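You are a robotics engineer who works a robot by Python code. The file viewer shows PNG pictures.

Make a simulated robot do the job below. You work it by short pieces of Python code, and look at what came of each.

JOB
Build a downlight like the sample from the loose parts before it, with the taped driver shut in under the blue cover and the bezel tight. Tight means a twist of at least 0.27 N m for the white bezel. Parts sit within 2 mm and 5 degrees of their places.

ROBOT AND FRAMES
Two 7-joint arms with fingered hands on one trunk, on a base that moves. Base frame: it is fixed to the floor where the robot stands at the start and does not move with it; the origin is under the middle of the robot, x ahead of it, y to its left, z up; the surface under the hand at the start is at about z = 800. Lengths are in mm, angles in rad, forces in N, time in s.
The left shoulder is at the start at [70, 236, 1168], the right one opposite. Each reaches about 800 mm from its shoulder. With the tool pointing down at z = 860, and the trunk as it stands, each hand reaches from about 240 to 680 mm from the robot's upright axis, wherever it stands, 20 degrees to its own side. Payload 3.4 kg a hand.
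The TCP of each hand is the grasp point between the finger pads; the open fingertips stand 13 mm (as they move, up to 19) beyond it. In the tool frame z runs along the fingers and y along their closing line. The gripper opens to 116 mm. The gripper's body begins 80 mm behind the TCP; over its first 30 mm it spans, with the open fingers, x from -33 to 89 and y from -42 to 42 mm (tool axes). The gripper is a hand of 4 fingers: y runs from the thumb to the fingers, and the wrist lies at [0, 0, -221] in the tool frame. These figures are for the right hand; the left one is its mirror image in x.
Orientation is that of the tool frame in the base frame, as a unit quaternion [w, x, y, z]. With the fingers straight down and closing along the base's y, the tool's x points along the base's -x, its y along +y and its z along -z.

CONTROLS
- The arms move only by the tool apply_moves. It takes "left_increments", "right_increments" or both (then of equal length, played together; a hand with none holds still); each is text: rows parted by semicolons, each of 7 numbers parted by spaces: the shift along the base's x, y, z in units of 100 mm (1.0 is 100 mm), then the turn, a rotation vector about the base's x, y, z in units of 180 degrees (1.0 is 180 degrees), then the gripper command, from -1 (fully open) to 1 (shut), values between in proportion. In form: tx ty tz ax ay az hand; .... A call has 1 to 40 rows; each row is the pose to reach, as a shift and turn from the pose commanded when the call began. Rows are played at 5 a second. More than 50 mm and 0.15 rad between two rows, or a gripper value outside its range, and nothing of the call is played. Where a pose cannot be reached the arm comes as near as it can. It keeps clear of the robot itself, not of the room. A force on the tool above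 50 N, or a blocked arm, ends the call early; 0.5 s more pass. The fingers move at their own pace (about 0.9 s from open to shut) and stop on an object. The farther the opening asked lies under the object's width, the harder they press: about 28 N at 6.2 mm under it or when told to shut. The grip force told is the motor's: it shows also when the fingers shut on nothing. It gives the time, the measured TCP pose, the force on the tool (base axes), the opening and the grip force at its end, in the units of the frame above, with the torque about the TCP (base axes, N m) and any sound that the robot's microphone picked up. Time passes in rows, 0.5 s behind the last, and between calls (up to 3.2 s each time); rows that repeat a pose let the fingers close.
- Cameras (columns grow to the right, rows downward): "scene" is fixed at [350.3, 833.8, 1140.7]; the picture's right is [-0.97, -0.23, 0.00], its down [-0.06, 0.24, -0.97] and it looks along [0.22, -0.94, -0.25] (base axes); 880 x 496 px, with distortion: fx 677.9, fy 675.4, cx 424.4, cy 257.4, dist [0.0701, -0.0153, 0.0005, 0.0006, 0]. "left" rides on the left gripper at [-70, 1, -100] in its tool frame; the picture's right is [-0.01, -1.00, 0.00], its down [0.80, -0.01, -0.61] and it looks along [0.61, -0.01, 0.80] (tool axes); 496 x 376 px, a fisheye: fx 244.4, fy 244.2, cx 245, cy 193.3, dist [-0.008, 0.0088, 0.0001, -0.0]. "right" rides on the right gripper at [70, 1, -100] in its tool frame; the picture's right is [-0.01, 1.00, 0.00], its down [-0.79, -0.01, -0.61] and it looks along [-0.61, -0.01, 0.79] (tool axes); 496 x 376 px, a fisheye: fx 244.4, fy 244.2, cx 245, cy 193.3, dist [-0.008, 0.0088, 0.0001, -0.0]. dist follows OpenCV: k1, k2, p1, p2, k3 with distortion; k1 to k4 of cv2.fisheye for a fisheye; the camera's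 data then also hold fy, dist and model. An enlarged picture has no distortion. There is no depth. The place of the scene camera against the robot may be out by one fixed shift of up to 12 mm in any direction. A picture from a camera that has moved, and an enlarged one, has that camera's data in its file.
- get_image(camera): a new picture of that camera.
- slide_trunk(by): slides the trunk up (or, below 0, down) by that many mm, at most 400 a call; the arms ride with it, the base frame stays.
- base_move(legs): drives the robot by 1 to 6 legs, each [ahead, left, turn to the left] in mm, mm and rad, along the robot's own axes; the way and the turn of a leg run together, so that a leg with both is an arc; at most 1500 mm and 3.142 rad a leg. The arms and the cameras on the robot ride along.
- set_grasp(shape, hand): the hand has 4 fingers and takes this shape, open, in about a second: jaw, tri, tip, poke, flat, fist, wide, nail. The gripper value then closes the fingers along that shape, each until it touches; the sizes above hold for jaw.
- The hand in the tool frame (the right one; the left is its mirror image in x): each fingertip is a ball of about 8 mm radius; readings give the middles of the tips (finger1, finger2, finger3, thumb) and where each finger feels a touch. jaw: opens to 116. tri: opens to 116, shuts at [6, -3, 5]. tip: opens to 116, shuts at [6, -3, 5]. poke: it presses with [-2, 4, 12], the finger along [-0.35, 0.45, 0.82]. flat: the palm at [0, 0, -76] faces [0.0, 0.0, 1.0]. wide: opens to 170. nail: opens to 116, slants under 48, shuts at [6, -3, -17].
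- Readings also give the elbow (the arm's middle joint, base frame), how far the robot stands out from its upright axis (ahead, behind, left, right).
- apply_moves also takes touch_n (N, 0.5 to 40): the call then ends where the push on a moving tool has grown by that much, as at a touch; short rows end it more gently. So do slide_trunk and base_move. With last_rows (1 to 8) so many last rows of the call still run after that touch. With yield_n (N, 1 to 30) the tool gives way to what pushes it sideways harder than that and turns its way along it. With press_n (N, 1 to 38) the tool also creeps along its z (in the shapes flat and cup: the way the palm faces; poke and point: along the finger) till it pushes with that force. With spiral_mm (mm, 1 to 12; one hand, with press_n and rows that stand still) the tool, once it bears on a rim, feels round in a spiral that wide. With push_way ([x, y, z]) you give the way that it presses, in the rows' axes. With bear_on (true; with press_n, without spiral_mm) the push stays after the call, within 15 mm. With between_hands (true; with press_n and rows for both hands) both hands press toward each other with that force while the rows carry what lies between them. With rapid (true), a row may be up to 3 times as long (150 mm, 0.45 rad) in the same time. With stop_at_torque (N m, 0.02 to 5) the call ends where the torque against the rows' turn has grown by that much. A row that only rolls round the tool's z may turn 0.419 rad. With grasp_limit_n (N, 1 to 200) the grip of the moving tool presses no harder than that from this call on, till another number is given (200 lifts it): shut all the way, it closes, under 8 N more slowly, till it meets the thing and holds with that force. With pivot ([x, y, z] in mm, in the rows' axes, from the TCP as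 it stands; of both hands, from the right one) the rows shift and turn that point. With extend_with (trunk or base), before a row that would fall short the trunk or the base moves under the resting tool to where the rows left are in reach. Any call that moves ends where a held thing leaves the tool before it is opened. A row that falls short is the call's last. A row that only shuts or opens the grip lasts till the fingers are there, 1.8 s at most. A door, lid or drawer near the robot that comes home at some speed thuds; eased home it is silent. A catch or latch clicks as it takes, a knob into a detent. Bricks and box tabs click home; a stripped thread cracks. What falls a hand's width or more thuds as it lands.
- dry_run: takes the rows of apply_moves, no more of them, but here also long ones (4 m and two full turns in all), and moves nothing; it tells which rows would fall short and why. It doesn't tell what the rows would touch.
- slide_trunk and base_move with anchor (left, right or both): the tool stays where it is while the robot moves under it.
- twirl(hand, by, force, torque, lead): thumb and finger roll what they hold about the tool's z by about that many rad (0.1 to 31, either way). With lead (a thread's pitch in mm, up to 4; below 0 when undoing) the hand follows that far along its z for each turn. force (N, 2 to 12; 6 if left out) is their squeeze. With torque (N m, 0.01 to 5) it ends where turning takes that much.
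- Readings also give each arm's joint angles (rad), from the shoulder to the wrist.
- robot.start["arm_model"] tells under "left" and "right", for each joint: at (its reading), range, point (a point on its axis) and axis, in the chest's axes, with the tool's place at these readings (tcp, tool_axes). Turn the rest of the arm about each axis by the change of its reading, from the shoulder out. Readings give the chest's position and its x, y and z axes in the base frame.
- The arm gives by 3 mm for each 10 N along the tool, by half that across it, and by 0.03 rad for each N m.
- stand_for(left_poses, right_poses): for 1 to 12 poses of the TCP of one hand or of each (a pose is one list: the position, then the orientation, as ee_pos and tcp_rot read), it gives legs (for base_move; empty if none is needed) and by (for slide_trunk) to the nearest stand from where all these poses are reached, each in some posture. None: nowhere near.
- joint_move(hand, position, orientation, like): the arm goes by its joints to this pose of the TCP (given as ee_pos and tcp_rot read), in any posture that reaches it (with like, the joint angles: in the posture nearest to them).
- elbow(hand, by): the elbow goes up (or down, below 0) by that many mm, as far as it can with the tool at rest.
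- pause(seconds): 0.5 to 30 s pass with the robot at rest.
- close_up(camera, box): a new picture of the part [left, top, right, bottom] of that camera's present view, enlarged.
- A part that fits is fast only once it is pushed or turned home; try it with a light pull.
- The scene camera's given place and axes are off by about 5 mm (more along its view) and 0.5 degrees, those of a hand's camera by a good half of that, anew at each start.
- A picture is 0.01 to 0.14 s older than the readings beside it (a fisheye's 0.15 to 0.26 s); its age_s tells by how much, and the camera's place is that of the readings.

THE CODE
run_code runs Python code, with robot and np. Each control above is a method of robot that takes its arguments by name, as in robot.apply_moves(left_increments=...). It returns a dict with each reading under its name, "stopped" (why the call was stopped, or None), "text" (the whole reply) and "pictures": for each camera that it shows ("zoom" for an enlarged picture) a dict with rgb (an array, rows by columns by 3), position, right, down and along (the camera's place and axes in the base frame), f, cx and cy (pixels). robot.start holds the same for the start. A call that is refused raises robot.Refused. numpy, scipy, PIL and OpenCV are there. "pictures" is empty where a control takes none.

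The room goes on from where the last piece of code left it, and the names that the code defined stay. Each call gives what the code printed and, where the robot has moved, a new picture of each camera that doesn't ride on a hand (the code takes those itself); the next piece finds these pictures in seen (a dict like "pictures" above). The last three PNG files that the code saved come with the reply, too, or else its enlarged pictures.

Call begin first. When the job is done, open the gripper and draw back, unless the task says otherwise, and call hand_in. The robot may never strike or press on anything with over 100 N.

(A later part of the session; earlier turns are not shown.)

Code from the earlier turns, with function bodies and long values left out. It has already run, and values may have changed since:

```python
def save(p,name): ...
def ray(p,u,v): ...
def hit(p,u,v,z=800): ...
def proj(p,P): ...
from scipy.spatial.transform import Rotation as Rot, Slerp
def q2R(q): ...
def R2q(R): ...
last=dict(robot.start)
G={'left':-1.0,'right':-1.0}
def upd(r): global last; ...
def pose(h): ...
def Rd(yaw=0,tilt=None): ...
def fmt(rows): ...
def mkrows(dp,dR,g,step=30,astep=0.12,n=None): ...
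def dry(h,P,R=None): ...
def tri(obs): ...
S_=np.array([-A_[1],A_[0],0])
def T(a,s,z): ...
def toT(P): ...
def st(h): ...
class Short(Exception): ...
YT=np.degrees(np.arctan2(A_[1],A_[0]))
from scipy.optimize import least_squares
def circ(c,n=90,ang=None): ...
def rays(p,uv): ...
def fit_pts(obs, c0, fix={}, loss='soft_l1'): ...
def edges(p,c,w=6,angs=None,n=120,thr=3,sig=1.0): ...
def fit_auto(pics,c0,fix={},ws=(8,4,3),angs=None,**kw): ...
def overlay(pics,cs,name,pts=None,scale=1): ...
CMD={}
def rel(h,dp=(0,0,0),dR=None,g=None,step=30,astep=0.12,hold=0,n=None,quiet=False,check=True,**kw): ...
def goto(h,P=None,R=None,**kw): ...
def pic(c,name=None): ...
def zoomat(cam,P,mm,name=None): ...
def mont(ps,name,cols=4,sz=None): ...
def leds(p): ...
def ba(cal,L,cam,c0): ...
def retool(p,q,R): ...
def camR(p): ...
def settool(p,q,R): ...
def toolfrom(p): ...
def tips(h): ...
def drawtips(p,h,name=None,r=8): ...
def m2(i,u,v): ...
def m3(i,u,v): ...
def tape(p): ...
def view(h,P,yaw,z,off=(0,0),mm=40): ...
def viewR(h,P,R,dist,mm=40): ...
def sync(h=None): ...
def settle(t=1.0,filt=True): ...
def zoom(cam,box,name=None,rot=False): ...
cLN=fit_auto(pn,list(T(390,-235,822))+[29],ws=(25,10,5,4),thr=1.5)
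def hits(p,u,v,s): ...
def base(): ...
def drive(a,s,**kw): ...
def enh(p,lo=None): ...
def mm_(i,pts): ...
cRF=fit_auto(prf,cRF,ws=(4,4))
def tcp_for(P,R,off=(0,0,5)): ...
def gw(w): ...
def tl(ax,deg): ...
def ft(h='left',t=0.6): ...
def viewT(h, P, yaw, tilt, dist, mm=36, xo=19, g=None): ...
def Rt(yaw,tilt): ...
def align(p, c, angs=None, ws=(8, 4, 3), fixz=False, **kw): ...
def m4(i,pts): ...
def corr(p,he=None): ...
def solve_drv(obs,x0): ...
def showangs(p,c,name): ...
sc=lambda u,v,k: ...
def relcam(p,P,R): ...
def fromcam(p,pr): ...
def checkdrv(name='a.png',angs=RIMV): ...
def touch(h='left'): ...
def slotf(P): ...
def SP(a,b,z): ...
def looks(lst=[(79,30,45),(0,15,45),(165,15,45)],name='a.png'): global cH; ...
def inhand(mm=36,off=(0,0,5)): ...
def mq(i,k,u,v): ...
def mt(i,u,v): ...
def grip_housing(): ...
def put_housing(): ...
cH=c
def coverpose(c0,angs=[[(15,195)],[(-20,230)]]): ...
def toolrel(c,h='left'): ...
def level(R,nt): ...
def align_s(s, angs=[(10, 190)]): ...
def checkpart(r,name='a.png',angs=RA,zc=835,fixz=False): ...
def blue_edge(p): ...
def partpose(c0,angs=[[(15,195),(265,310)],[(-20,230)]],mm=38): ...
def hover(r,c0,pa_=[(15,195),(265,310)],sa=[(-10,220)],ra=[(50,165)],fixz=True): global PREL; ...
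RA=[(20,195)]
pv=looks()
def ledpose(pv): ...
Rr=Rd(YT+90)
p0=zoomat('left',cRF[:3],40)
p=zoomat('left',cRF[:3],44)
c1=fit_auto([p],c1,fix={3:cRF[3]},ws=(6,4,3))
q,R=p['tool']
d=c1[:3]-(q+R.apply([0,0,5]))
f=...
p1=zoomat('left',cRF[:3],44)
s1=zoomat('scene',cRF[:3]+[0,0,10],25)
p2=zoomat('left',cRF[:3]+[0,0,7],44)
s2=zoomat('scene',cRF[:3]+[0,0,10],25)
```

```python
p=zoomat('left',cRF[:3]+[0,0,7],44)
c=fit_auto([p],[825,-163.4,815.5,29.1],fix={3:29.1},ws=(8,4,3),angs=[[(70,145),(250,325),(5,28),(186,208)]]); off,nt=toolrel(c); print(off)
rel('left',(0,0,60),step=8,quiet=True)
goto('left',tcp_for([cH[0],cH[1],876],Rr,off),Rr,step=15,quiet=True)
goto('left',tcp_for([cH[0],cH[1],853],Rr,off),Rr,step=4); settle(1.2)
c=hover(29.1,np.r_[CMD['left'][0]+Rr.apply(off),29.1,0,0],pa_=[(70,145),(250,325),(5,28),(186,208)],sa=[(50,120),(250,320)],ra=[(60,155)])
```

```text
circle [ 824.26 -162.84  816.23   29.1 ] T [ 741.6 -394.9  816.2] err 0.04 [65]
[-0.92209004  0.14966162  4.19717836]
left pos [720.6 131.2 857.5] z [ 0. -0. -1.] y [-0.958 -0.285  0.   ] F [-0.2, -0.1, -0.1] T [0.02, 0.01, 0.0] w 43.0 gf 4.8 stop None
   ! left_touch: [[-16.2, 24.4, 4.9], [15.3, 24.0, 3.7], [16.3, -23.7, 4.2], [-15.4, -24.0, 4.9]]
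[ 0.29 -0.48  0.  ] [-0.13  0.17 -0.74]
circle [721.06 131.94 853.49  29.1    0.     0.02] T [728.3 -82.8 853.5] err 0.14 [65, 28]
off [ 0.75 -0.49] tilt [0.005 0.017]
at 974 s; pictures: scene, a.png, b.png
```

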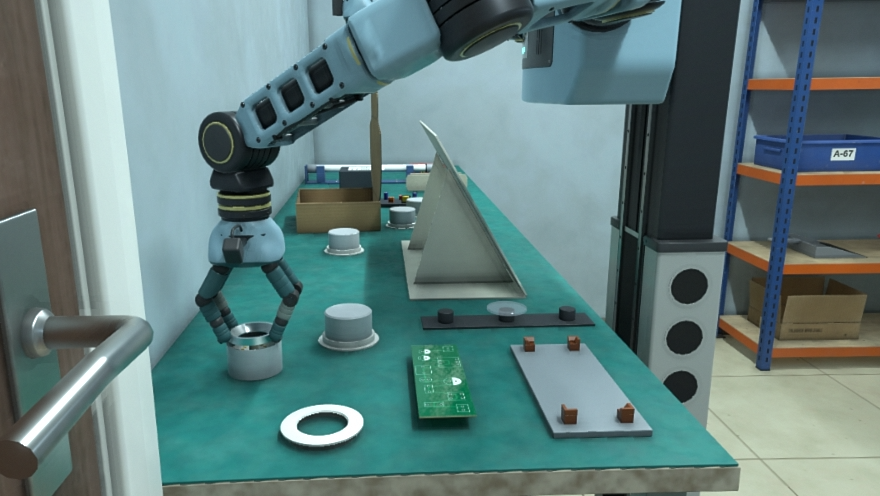

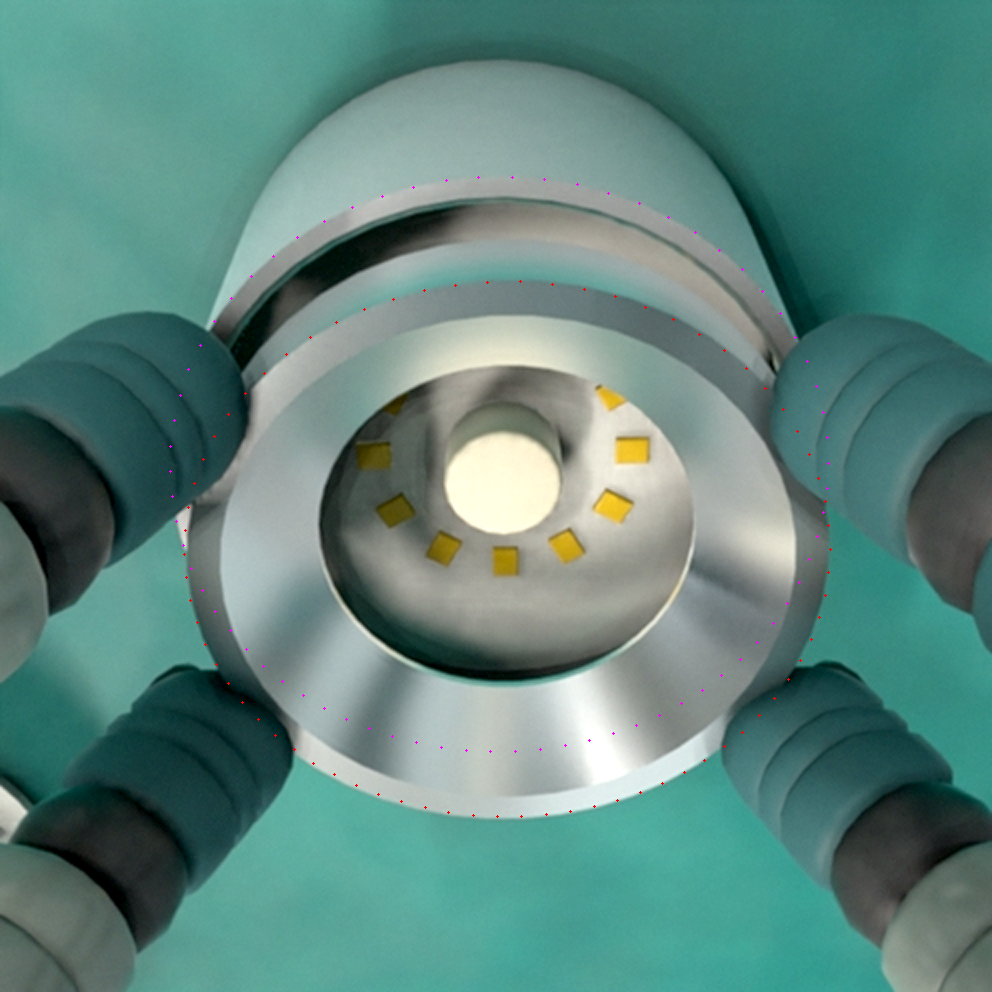

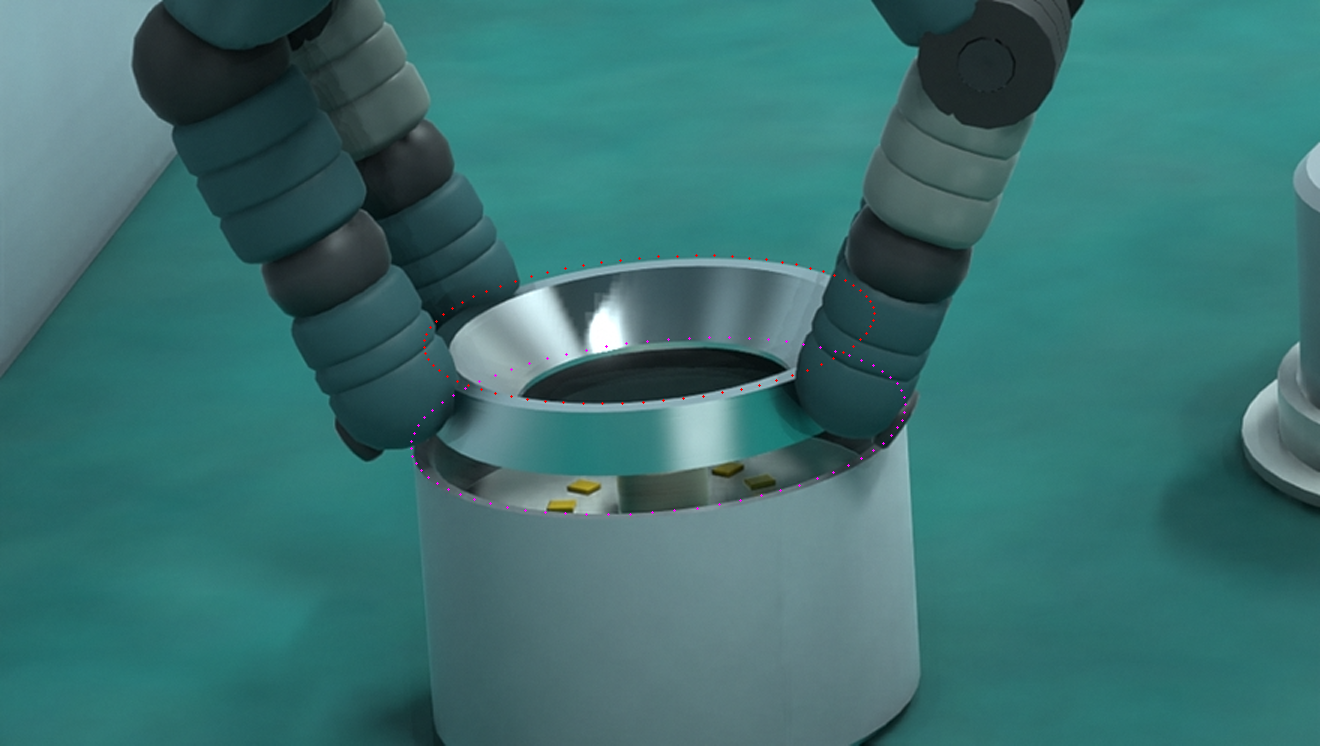

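```python
def align_s(s,angs=None):
    q=dict(s); q['shift']=np.array([-0.08,0.03,-0.2]); q['position']=s['position']+q['shift']; return q
c=hover(29.1,c,pa_=[(70,145),(250,325),(5,28),(186,208)],sa=[(50,120),(250,320)],ra=[(60,155)])
RA=[(62,152)]; P=c[:3]
for dz in (-1.5,-1.2,-1,-1,-1,-1,-1,-0.7,-0.7):
    rel('left',((cH[0]-P[0])*.6,(cH[1]-P[1])*.6,dz),step=1,quiet=True); settle(0.9)
    P,q=checkpart(29.1,angs=RA,zc=842,fixz=True)
    if np.linalg.norm(last['left_mean force'])>0.8: break
zoomat('scene',[cH[0],cH[1],845],25,'b.png');
```

```text
[ 0.28 -0.48  0.  ] [-0.08  0.03 -0.2 ]
circle [721.04 132.23 854.    29.1   -0.01   0.02] T [728.4 -82.6 854. ] err 0.15 [65, 36]
off [ 0.73 -0.19] tilt [-0.012  0.019]
shift [ 0.56 -0.2   0.  ] e 0.02 part off [  0.73  -0.14 852.7 ] F [0.0, -0.39, -0.14] [[-16.1, 24.9, 5.0], [15.4, 24.5, 4.8], [15.4, -24.0, 5.3], [-17.1, -24.8, 3.8]]
shift [-0.6   0.78  0.  ] e 0.07 part off [ -1.17   1.24 850.88] F [0.13, 0.19, -0.19] [[-16.5, 24.9, 5.1], [14.6, 24.8, 4.5], [15.5, -22.8, 3.4], [-15.4, -24.2, 4.3]]
shift [ 0.25 -0.57  0.  ] e 0.02 part off [  0.15  -1.5  850.21] F [0.38, 0.04, -0.14] [[-15.5, 25.3, 5.4], [15.4, 24.5, 5.1], [15.1, -24.5, 4.5], [-16.3, -23.8, 5.5]]
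shift [0.68 0.19 0.  ] e 0.03 part off [  0.64   0.15 849.06] F [0.2, -0.06, -0.21] [[-15.8, 25.4, 4.9], [15.6, 24.8, 5.4], [14.9, -24.5, 4.9], [-16.1, -23.9, 5.0]]
shift [-0.51  0.62  0.  ] e 0.03 part off [ -0.12   0.71 848.39] F [-0.04, 0.05, -0.2] [[-16.2, 24.6, 5.5], [14.8, 25.5, 5.5], [14.7, -24.3, 5.3], [-15.9, -24.3, 5.5]]
shift [ 0.52 -0.    0.  ] e 0.01 part off [  0.26  -0.41 847.53] F [0.12, -0.16, 0.06] [[-16.3, 25.5, 4.7], [15.3, 24.4, 4.7], [15.1, -23.4, 5.4], [-15.7, -23.4, 5.0]]
shift [0.62 0.08 0.  ] e 0.02 part off [  0.19   0.23 846.3 ] F [-0.18, 0.0, 1.56] [[-16.1, 25.9, 5.4], [15.6, 24.2, 4.8], [15.3, -24.3, 5.2], [-16.3, -25.1, 5.8]]
at 986 s; pictures: scene, a.png, b.png
```

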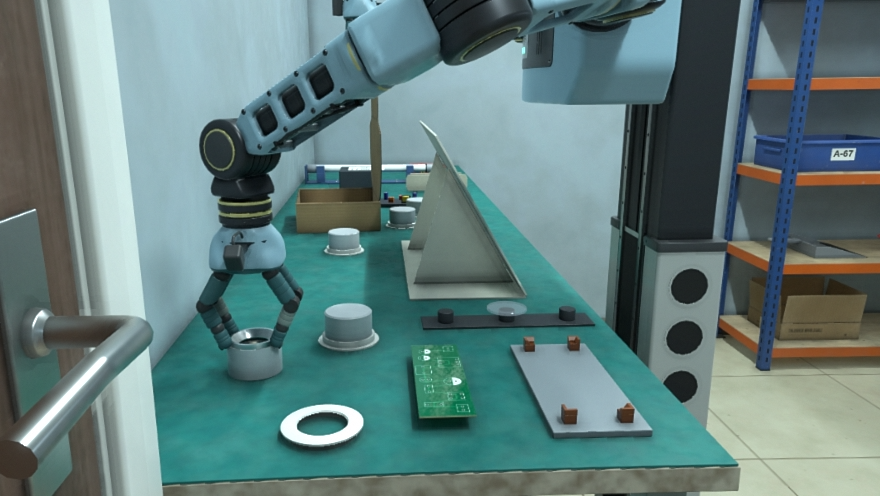

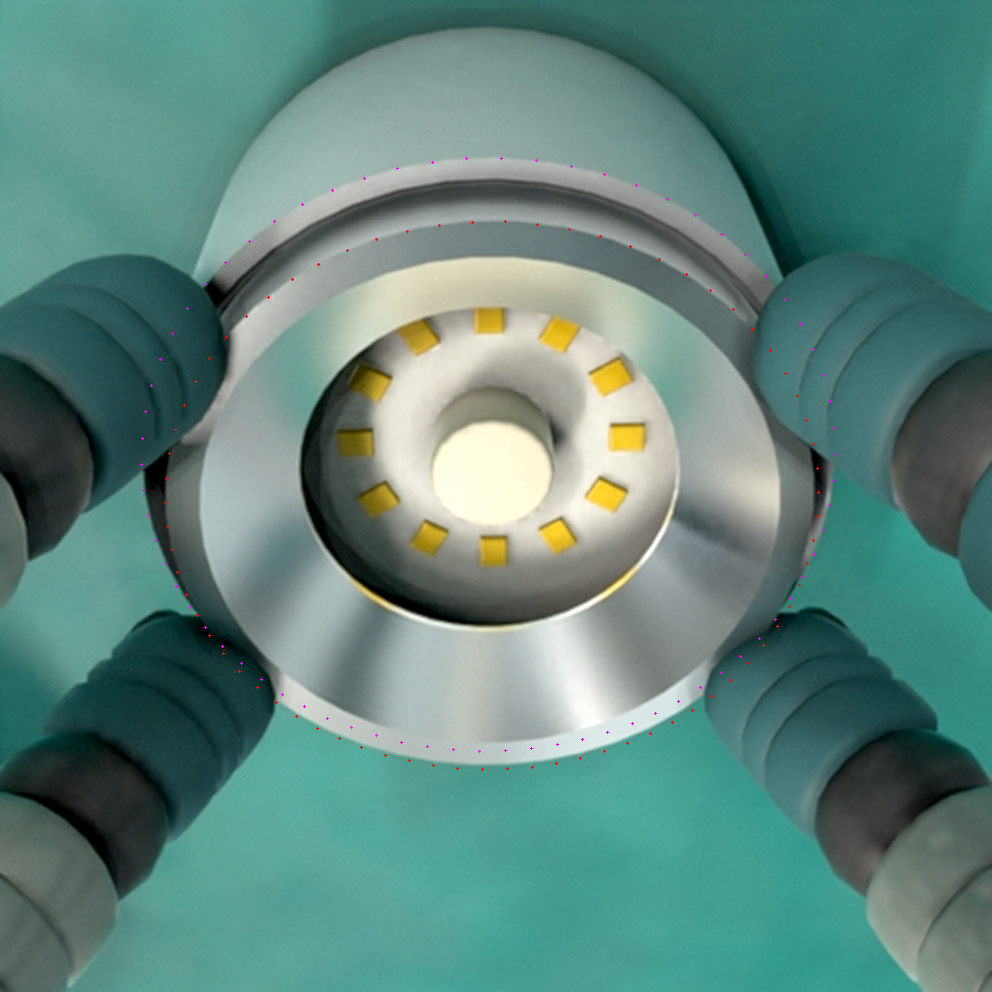

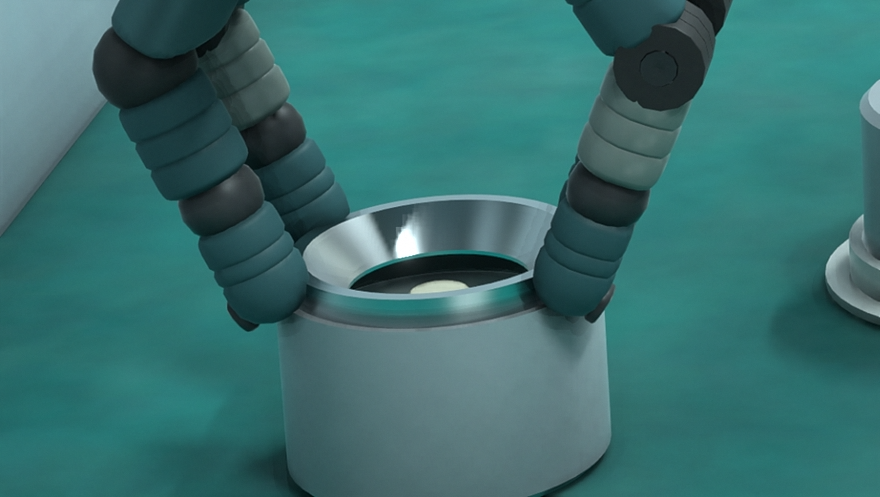

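```python
r=rel('left',g=gw(62),hold=3); settle(0.5)
rel('left',(0,0,40),step=6,quiet=True)
pv=looks()
xl=ledpose(pv)
c=fit_auto(pv,[cH[0],cH[1],837.2,26.0,0,0],ws=(6,4,3),thr=1.5); print(c[:2]-cH[:2],c[4:])
overlay([enh(p) for p in pv],[c],'b.png')
```

```text
left pos [720.9 130.8 850.3] z [ 0. -0. -1.] y [-0.958 -0.285  0.   ] F [-0.9, 0.4, 0.1] T [0.02, 0.01, 0.01] w 62.4 gf 0.0 stop None
circle [720.38 132.56 840.14  32.1 ] T [727.9 -82.  840.1] err 0.08 [120, 34, 57]
[12, 15, 14]
LED ring [  0.04  -0.14 829.04] tilt [-0.001 -0.003] res 0.12
circle [719.99 132.84 837.44  26.07   0.    -0.  ] T [727.6 -81.7 837.4] err 0.0 [119, 120, 117]
[-0.38489979  0.2816924 ] [ 0.00157041 -0.00133513]
at 1003 s; pictures: scene, a.png, b.png
```

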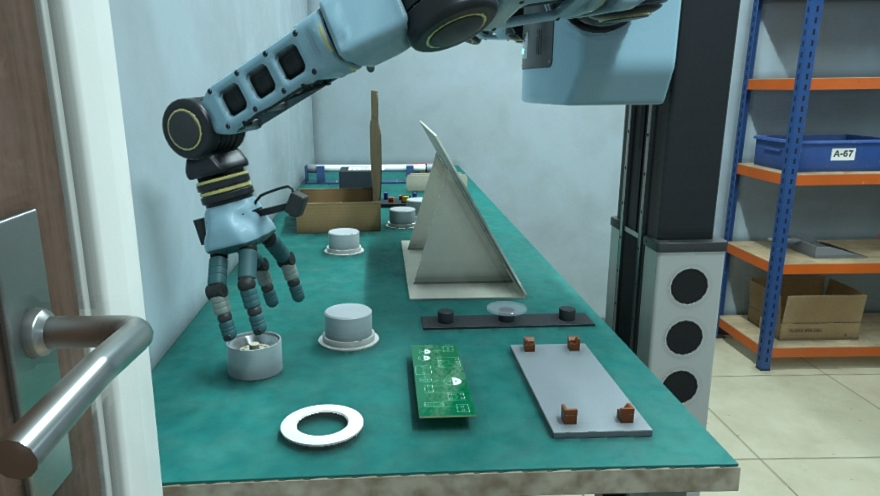

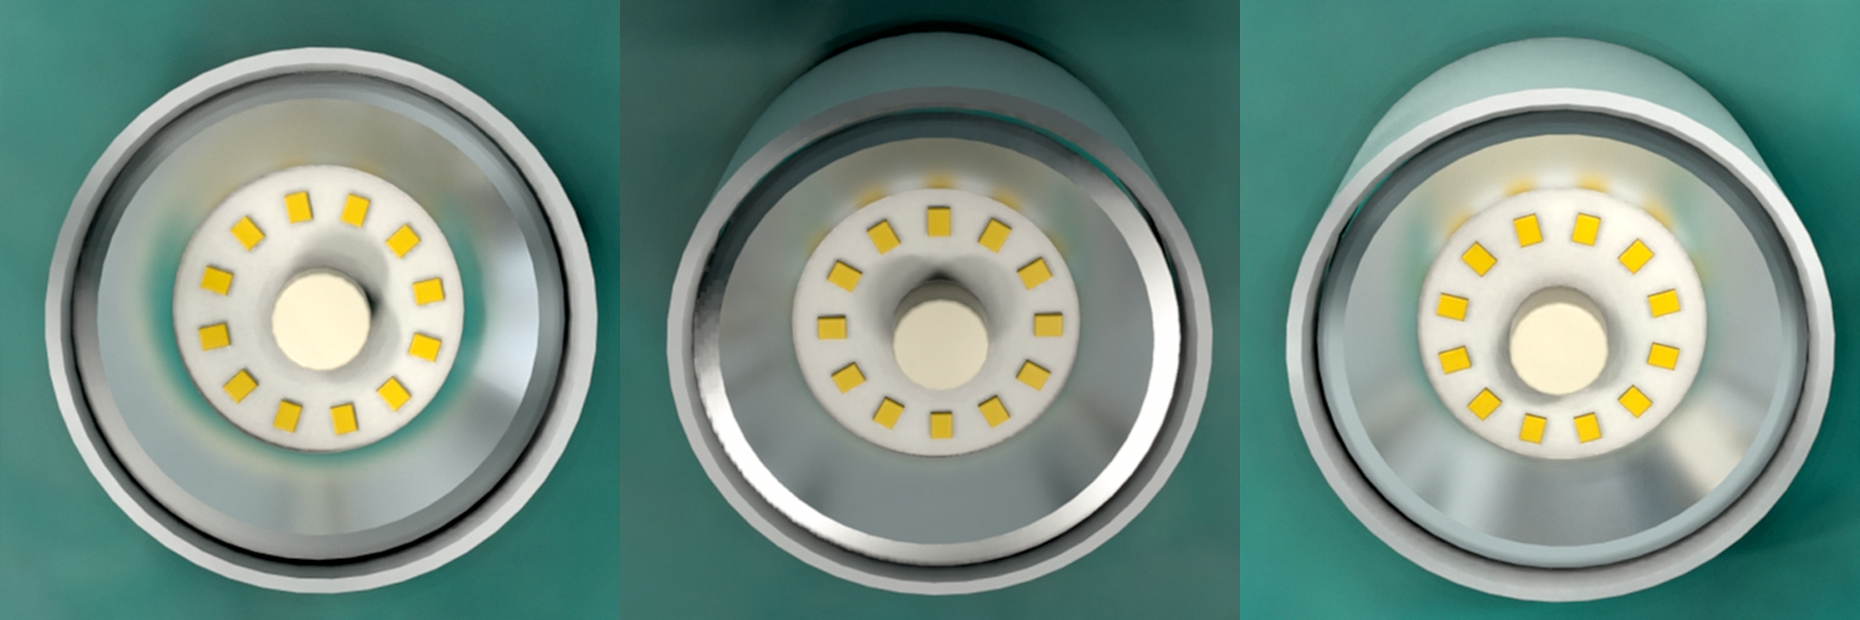

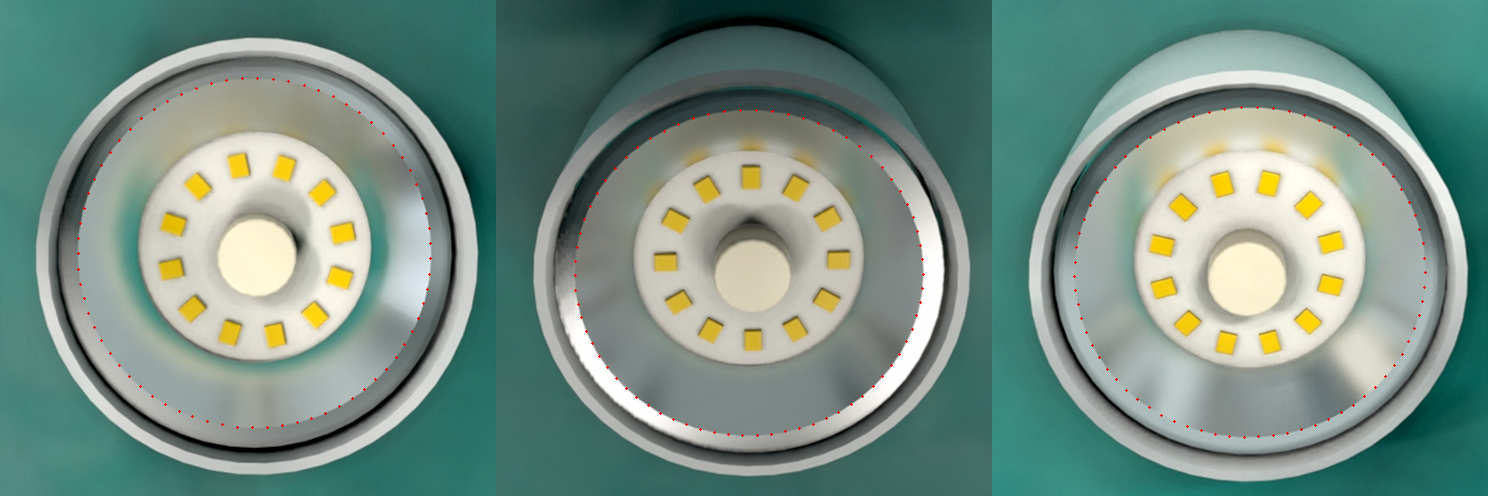

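```python
goto('left',T(660,-200,930),Rr,g=gw(58),quiet=True)
r=drive(-30,-380)
pn=[]
for z,ds in ((880,0),(850,-35),(845,0)):
    goto('left',tcp_for(np.array([cLN[0],cLN[1],z])+ds*S_,Rr),Rr,step=15,quiet=True); settle(1.2)
    pn.append(zoomat('left',cLN[:3],42))
s=zoomat('scene',cLN[:3],25)
ctop=fit_auto(pn,[cLN[0],cLN[1],823.3,29.2],fix={3:29.2},ws=(6,4,3),thr=1,angs=[[(215,355)]]*3)
cbot=fit_auto(pn,[cLN[0],cLN[1],820.3,29.2],fix={3:29.2},ws=(6,4,3),thr=1,angs=[[(40,175)]]*3)
overlay([enh(p) for p in pn],[ctop,cbot],'a.png'); overlay([s],[ctop,cbot],'b.png',scale=1.5)
```

```text
base (array([ -29.6, -380.9, 1268.9]), np.float64(0.30144717063798676)) stop None
left [ 418.5 -200.5  930.2] 58.1 0.1
right [ 364.2 -718.7 1174.6] 116.1 0.0
circle [ 441.25 -109.62  824.26   29.2 ] T [ 390.5 -232.9  824.3] err 0.16 [38, 47, 47]
circle [ 441.49 -110.77  820.78   29.2 ] T [ 390.4 -234.   820.8] err 0.11 [34, 45, 45]
at 1017 s; pictures: scene, a.png, b.png
```

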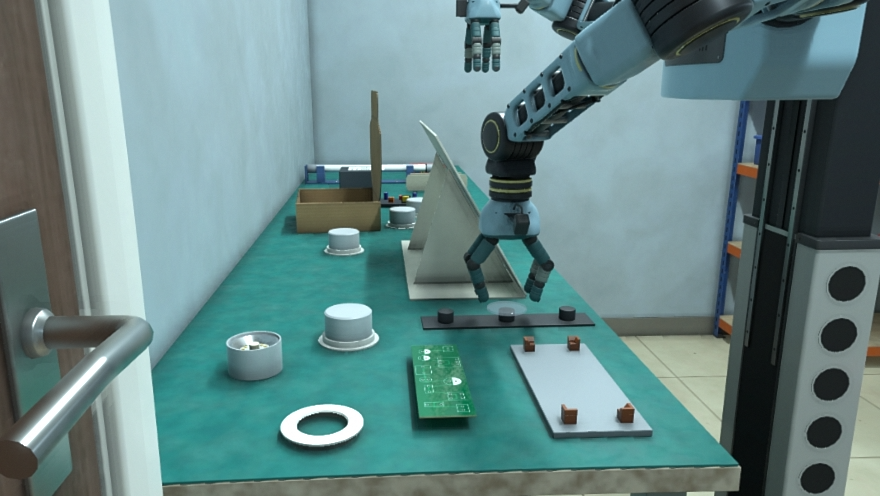

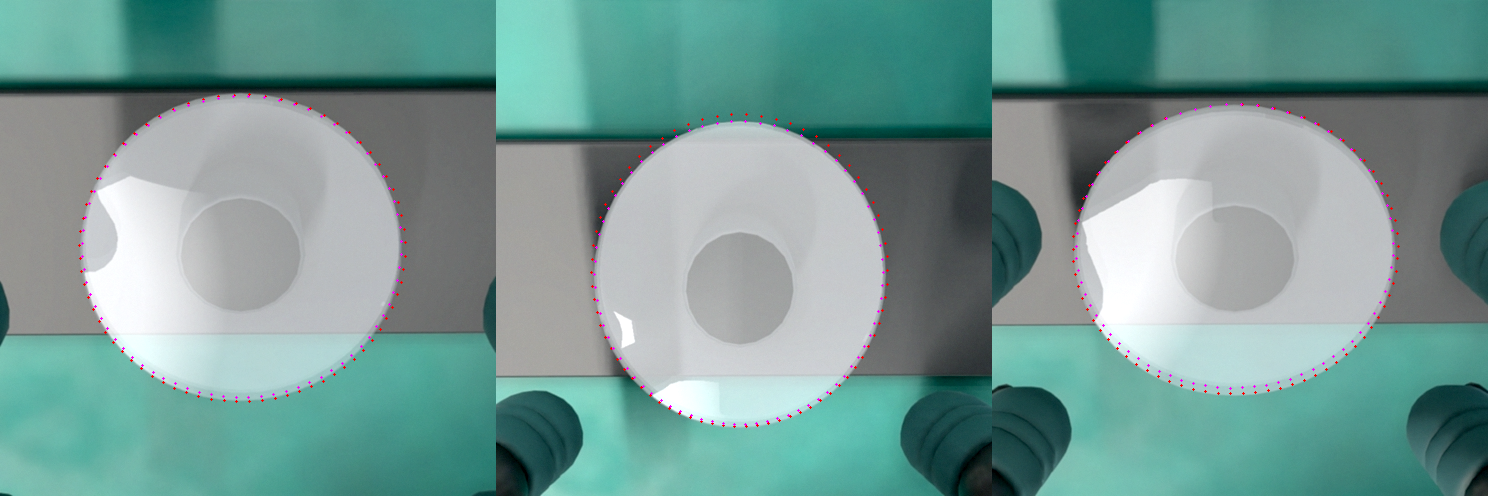

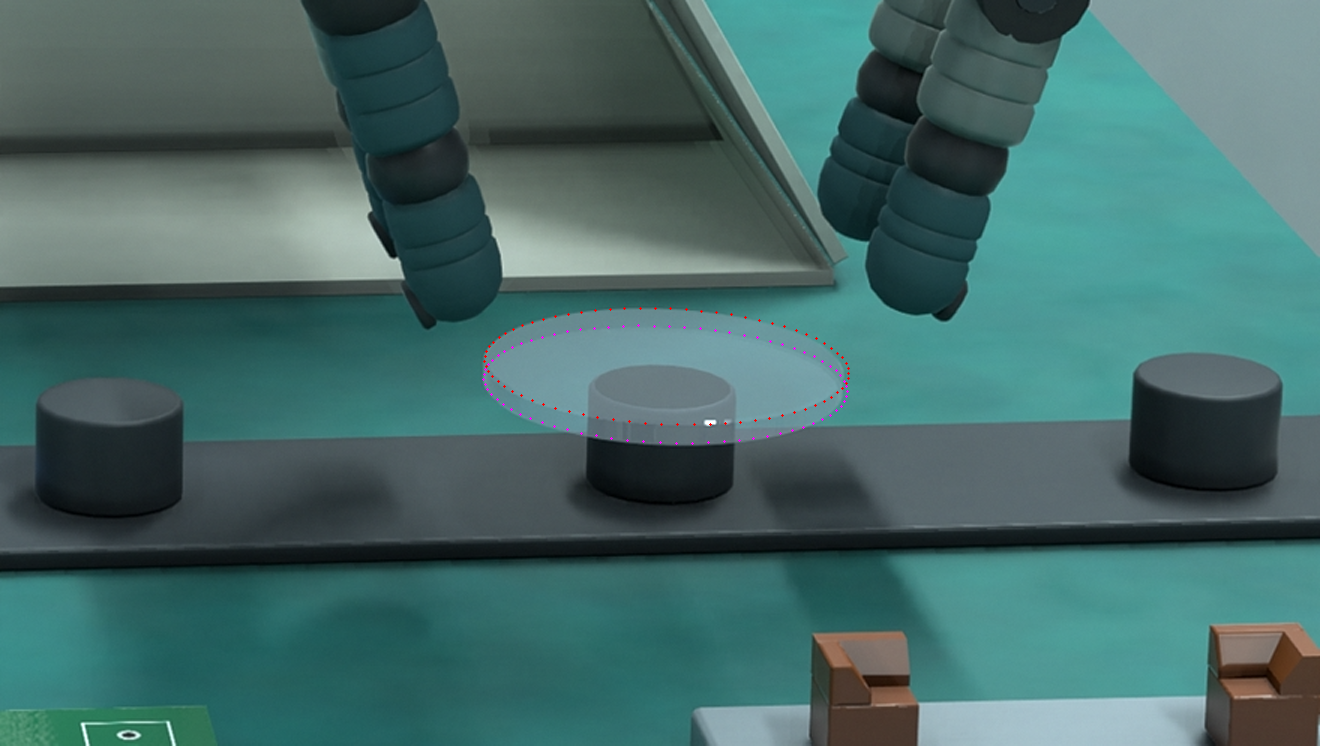

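```python
cLN=np.array([441.5,-110.6,822,29.2])
rel('left',g=gw(54),hold=2,quiet=True)
goto('left',tcp_for([cLN[0],cLN[1],826],Rr,(0,0,4.5)),Rr,step=5,quiet=True); settle()
goto('left',tcp_for([cLN[0],cLN[1],823.0],Rr,(0,0,4.5)),Rr,step=2,quiet=True); settle(); st('left')
p=zoomat('left',cLN[:3],44)
r=rel('left',g=gw(30),hold=6,grasp_limit_n=5); print(last['left_fingertips'],last['left_mean force'])
p1=zoomat('left',cLN[:3],44); s1=zoomat('scene',cLN[:3]+[0,0,5],25)
rel('left',(0,0,8),step=1); settle(3); print(last['left_fingertips'],touch())
p2=zoomat('left',cLN[:3]+[0,0,7],44); s2=zoomat('scene',cLN[:3]+[0,0,5],25)
mont([p,p1,p2],'a.png'); mont([s1,s2],'b.png')
```

```text
left pos [ 441.6 -110.5  828.1] z [-0.002  0.001 -1.   ] y [-0.959 -0.284  0.001] F [-1.3, 0.2, 1.0] T [-0.02, 0.01, 0.0] w 54.3 gf 0.0 stop None
left pos [ 441.6 -110.4  828.1] z [-0.002  0.001 -1.   ] y [-0.959 -0.284  0.001] F [0.7, 0.2, 0.3] T [0.0, 0.06, -0.01] w 42.9 gf 5.3 stop None
   ! left_touch: [[-16.5, 24.3, 5.0], [16.4, 24.7, 3.3], [15.9, -24.3, 5.3], [-15.8, -23.6, 5.3]]
[[-18.0, 30.4, 3.8], [18.9, 30.0, 3.4], [18.9, -29.4, 4.1], [-18.1, -29.3, 3.8]] [-0.02, -0.11, 0.18]
left pos [ 442.4 -110.7  834.6] z [-0.002  0.001 -1.   ] y [-0.959 -0.284  0.001] F [-0.2, 0.6, 0.5] T [-0.01, 0.0, 0.02] w 42.9 gf 5.0 stop None
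   ! left_touch: [[-15.7, 23.9, 5.0], [15.6, 24.6, 3.8], [15.9, -23.5, 4.3], [-15.6, -24.8, 4.2]]
[[-18.0, 30.4, 3.8], [18.9, 30.0, 3.4], [18.9, -29.4, 4.1], [-18.1, -29.3, 3.8]] [[-15.7, 24.7, 5.3], [16.3, 24.7, 3.6], [15.8, -23.8, 5.6], [-15.9, -24.4, 4.8]]
at 1029 s; pictures: scene, a.png, b.png
```

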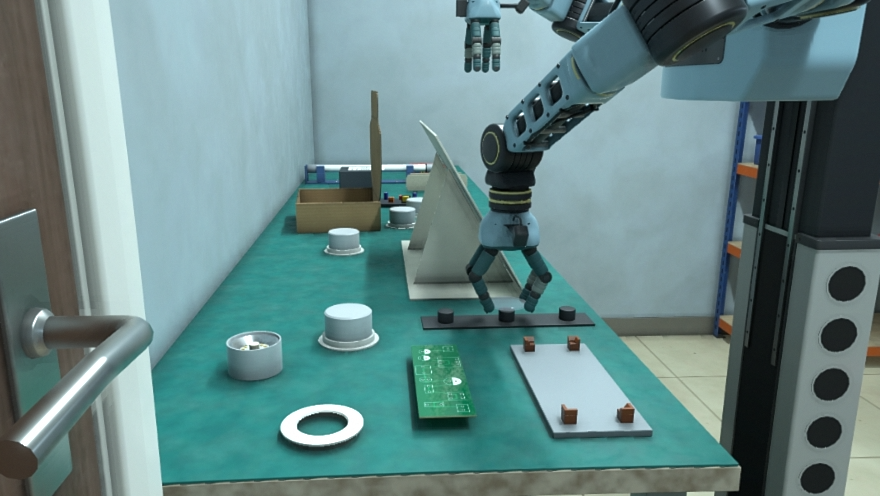

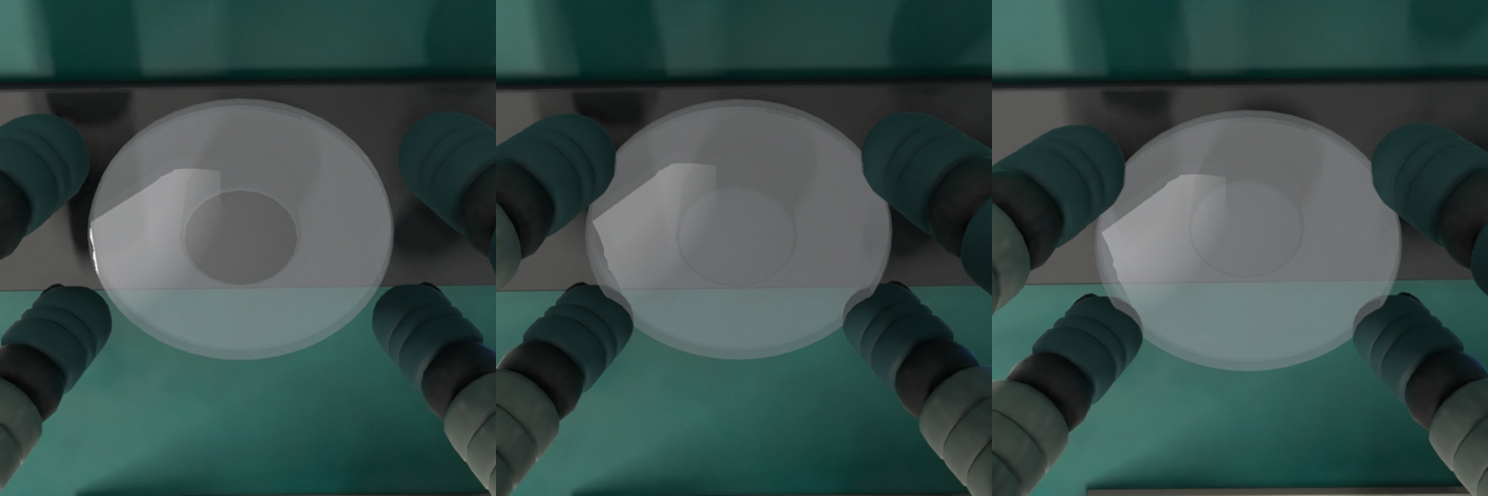

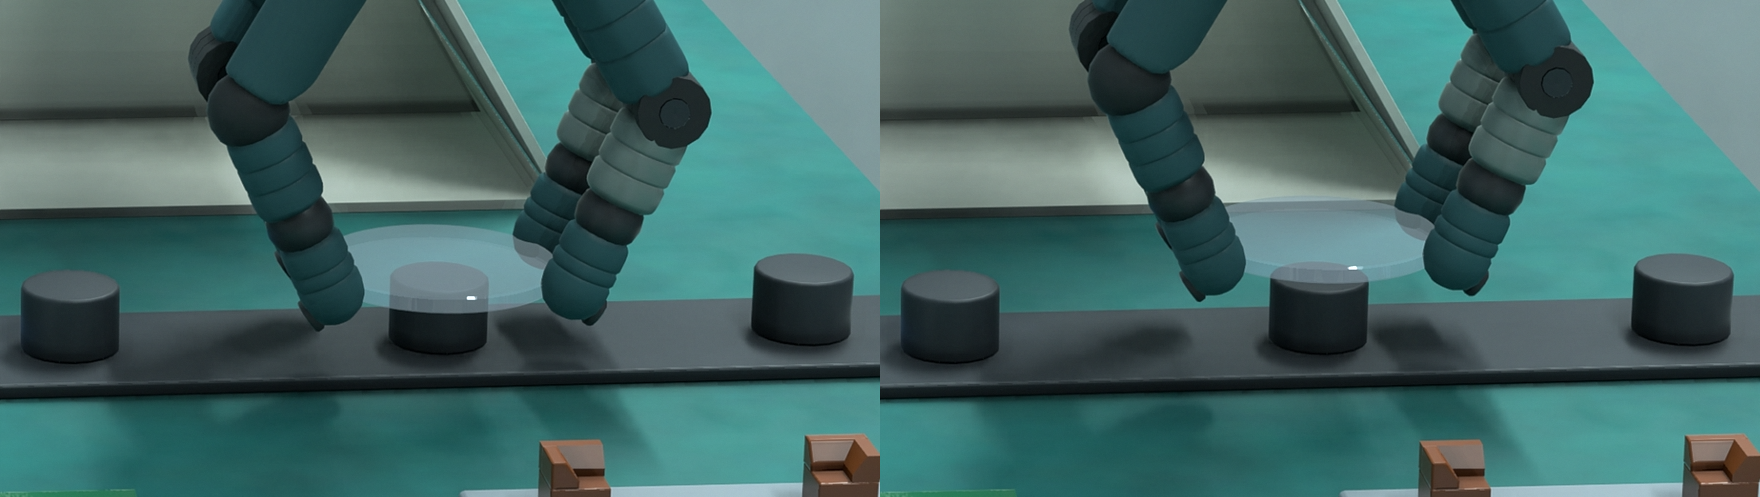

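```python
def fit_disc(p,c0,th,near,far,ws=(6,4,3)):
    # c0: top centre + radius; near arc shows the lower edge, far arc the upper edge
    c=np.array(c0[:3],float); r=c0[3]
    for w in ws:
        pn_=edges(p,[c[0],c[1],c[2]-th,r],w,near,thr=1); pf=edges(p,[c[0],c[1],c[2],r],w,far,thr=1)
        dn,df=rays(p,pn_),rays(p,pf); o=p['position']
        def f(x):
            out=[]
            for d,z in ((dn,x[2]-th),(df,x[2])):
                X=o+d*((z-o[2])/d[:,2])[:,None]; out.append(np.hypot(X[:,0]-x[0],X[:,1]-x[1])-r)
            return np.concatenate(out)
        s=least_squares(f,c,loss='soft_l1',f_scale=0.15); c=s.x
    print('disc',c.round(2),np.median(np.abs(s.fun)).round(2),len(pn_),len(pf)); return np.r_[c,r]
c=fit_disc(p2,[441.6,-110.6,831,29.2],3.1,[(62,152)],[(245,330),(0,20),(195,215)])
q,R=p2['tool']; off=R.inv().apply(c[:3]-q); print(off)
PREL=relcam(p2,c[:3],Rot.identity())
rel('left',(0,0,45),step=6,quiet=True)
goto('left',tcp_for(T(480,-82,876),Rr,off),Rr,step=12,quiet=True)
r=drive(215,-380); print(touch())
goto('left',tcp_for([cH[0],cH[1],876],Rr,off),Rr,step=6,quiet=True)
goto('left',tcp_for([cH[0],cH[1],853],Rr,off),Rr,step=4); settle(1.2)
RA=[(62,152)]
P,q=checkpart(29.2,angs=RA,zc=842,fixz=True)
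c=fit_disc(q,np.r_[P,29.2],3.1,[(62,152)],[(245,330)]); print(c[:2]-cH[:2])
overlay([enh(q)],[c,c-[0,0,3.1,0],cH],'a.png',scale=2)
s=align_s(zoomat('scene',[cH[0],cH[1],845],25)); overlay([s],[c,c-[0,0,3.1,0],cH],'b.png',scale=1.5)
```

```text
disc [ 442.33 -111.18  830.62] 0.05 30 42
[ 1.07925044 -0.02025239  5.07951521]
base (array([ 214.8, -381.3, 1270.8]), np.float64(0.3015426593667415)) stop None
left [725.  -81.8 881. ] 43.5 4.7
right [ 610.3 -721.3 1176.5] 116.1 0.1
[[-16.2, 23.6, 5.9], [16.1, 25.1, 3.9], [16.8, -24.2, 5.1], [-14.4, -24.7, 3.6]]
left pos [721.2 132.8 858.3] z [ 0.001  0.004 -1.   ] y [-0.957 -0.29  -0.002] F [-0.8, 0.1, -0.2] T [0.01, 0.0, 0.01] w 43.7 gf 5.2 stop None
   ! left_touch: [[-16.2, 23.4, 5.5], [15.7, 25.1, 3.7], [16.9, -24.7, 3.1], [-15.0, -24.0, 3.9]]
shift [0.08 0.22 0.  ] e 0.0 part off [  0.59  -0.22 853.33] F [0.15, 0.2, -0.1] [[-16.1, 23.0, 5.0], [16.0, 24.9, 4.7], [15.6, -24.7, 3.9], [-14.8, -24.0, 4.1]]
disc [720.95 132.36 853.62] 0.05 25 29
[ 0.56930865 -0.20815453]
at 1044 s; pictures: scene, a.png, b.png
```

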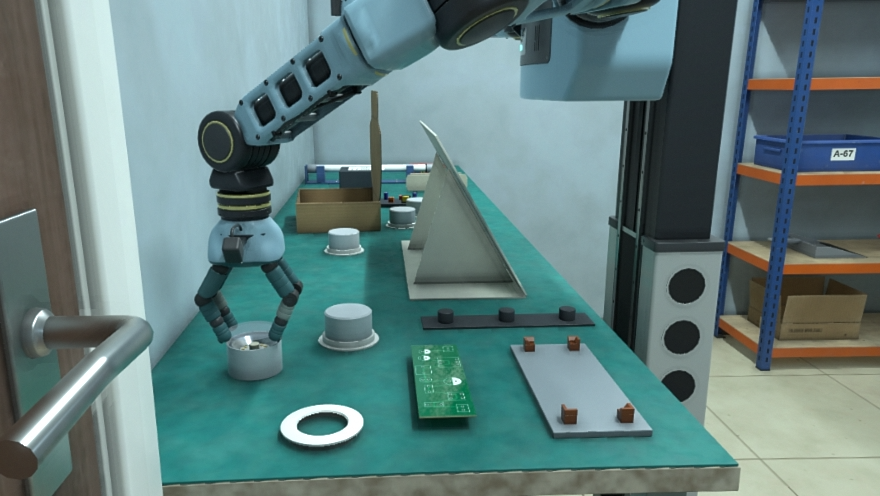

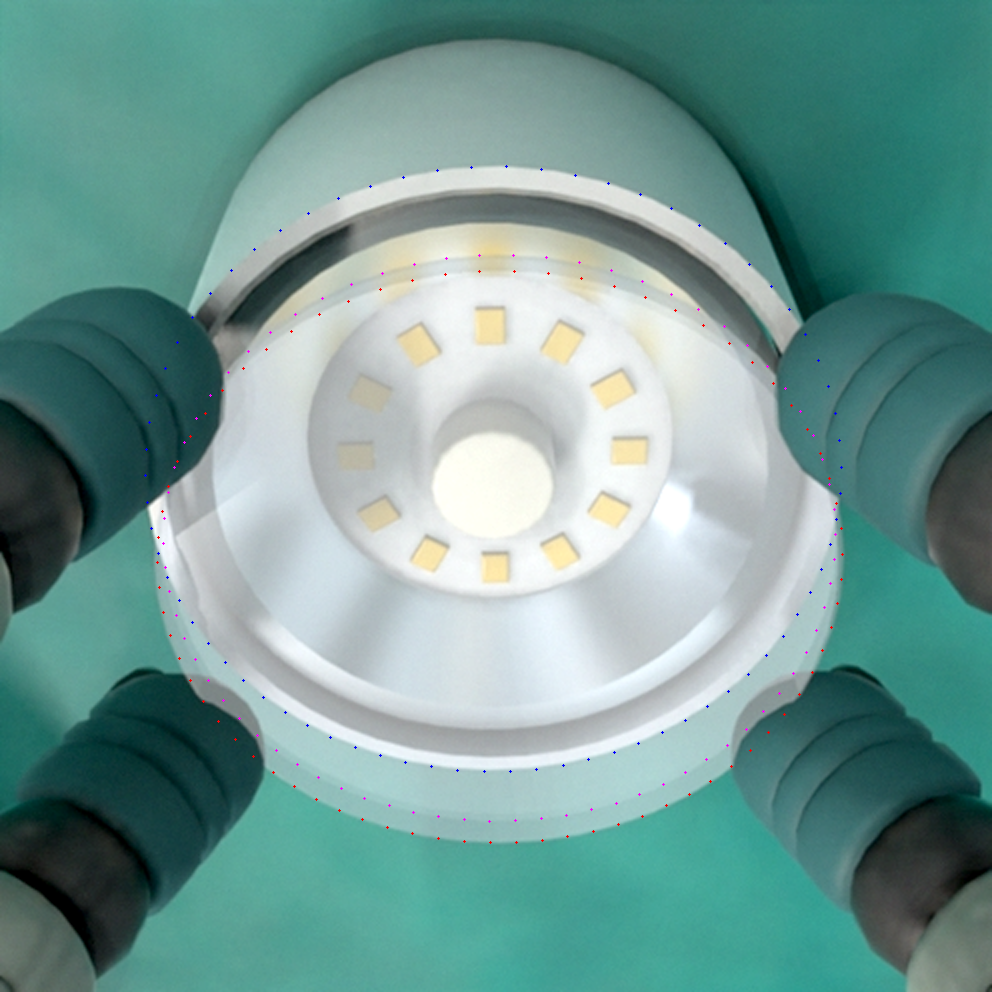

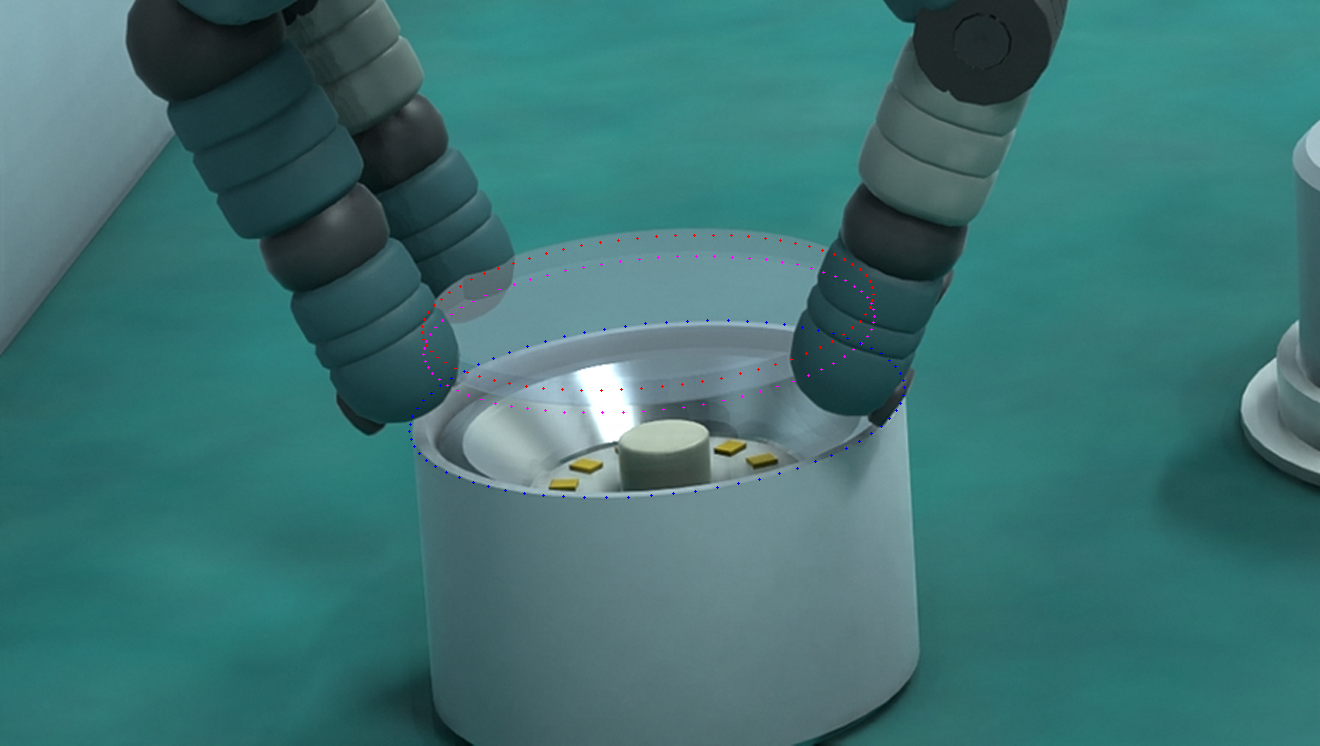

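```python
PREL=relcam(q,c[:3],Rot.identity()); RA=[(62,152),(245,330)]; P=c[:3]
for dz in (-2.5,-2,-1.2,-0.8,-0.6,-0.5,-0.5,-0.5,-0.5):
    rel('left',((cH[0]-P[0])*.45,(cH[1]-P[1])*.45,dz),step=1,quiet=True); settle(0.9)
    P,q=checkpart(29.2,angs=RA,zc=842)
    if np.linalg.norm(last['left_mean force'])>0.8: break
c=fit_disc(q,np.r_[P,29.2],3.1,[(62,152)],[(245,330)],ws=(2,2)); print(c[:2]-cH[:2])
zoomat('scene',[cH[0],cH[1],845],25,'b.png');
```

```text
shift [-0.63  1.8   3.74] e 0.05 part off [ -0.37   1.2  855.26] F [0.33, -0.31, -0.52] [[-15.7, 23.8, 5.1], [14.8, 24.8, 3.9], [15.9, -23.5, 3.6], [-15.2, -24.0, 4.3]]
shift [-0.28  1.64  3.68] e 0.06 part off [  0.05   1.02 853.28] F [0.02, -0.12, -0.15] [[-16.0, 24.3, 5.4], [15.9, 24.5, 4.4], [16.2, -24.3, 4.5], [-14.3, -23.9, 4.2]]
shift [-0.73  1.64  3.49] e 0.06 part off [  0.26   0.76 852.22] F [0.1, 0.23, -0.16] [[-16.2, 23.4, 4.7], [15.9, 25.8, 3.5], [15.7, -23.1, 4.7], [-15.6, -24.2, 4.5]]
shift [-0.84  1.69  3.22] e 0.06 part off [ -0.51   0.24 850.95] F [-0.17, -0.23, -0.52] [[-16.5, 23.8, 5.4], [16.2, 24.5, 4.6], [15.9, -23.9, 4.3], [-15.2, -23.5, 3.7]]
shift [-0.78  1.37  2.6 ] e 0.05 part off [ -0.38   0.02 850.03] F [0.09, 0.29, -0.44] [[-16.5, 24.0, 5.0], [15.9, 23.5, 4.2], [16.1, -23.8, 4.1], [-16.2, -23.6, 4.7]]
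shift [-0.71  0.46  0.24] e 0.02 part off [  0.16  -1.03 846.48] F [0.11, 0.02, -0.22] [[-15.9, 23.7, 4.4], [16.0, 23.7, 4.2], [15.8, -23.8, 3.8], [-15.8, -24.0, 5.2]]
shift [-0.56  0.08  0.13] e 0.02 part off [  0.25  -1.26 845.82] F [-0.11, -0.26, 0.07] [[-16.0, 24.3, 5.5], [16.0, 24.5, 3.5], [16.0, -24.0, 4.2], [-16.5, -23.9, 5.0]]
shift [-0.14  0.02  0.02] e 0.01 part off [  0.18  -0.51 845.66] F [-0.42, -0.1, 1.13] [[-16.3, 24.5, 4.5], [15.6, 24.3, 4.7], [16.2, -23.8, 5.3], [-16.9, -23.5, 5.9]]
disc [720.87 131.6  844.78] 0.05 8 29
[ 0.48953837 -0.9633589 ]
at 1055 s; pictures: scene, a.png, b.png
```

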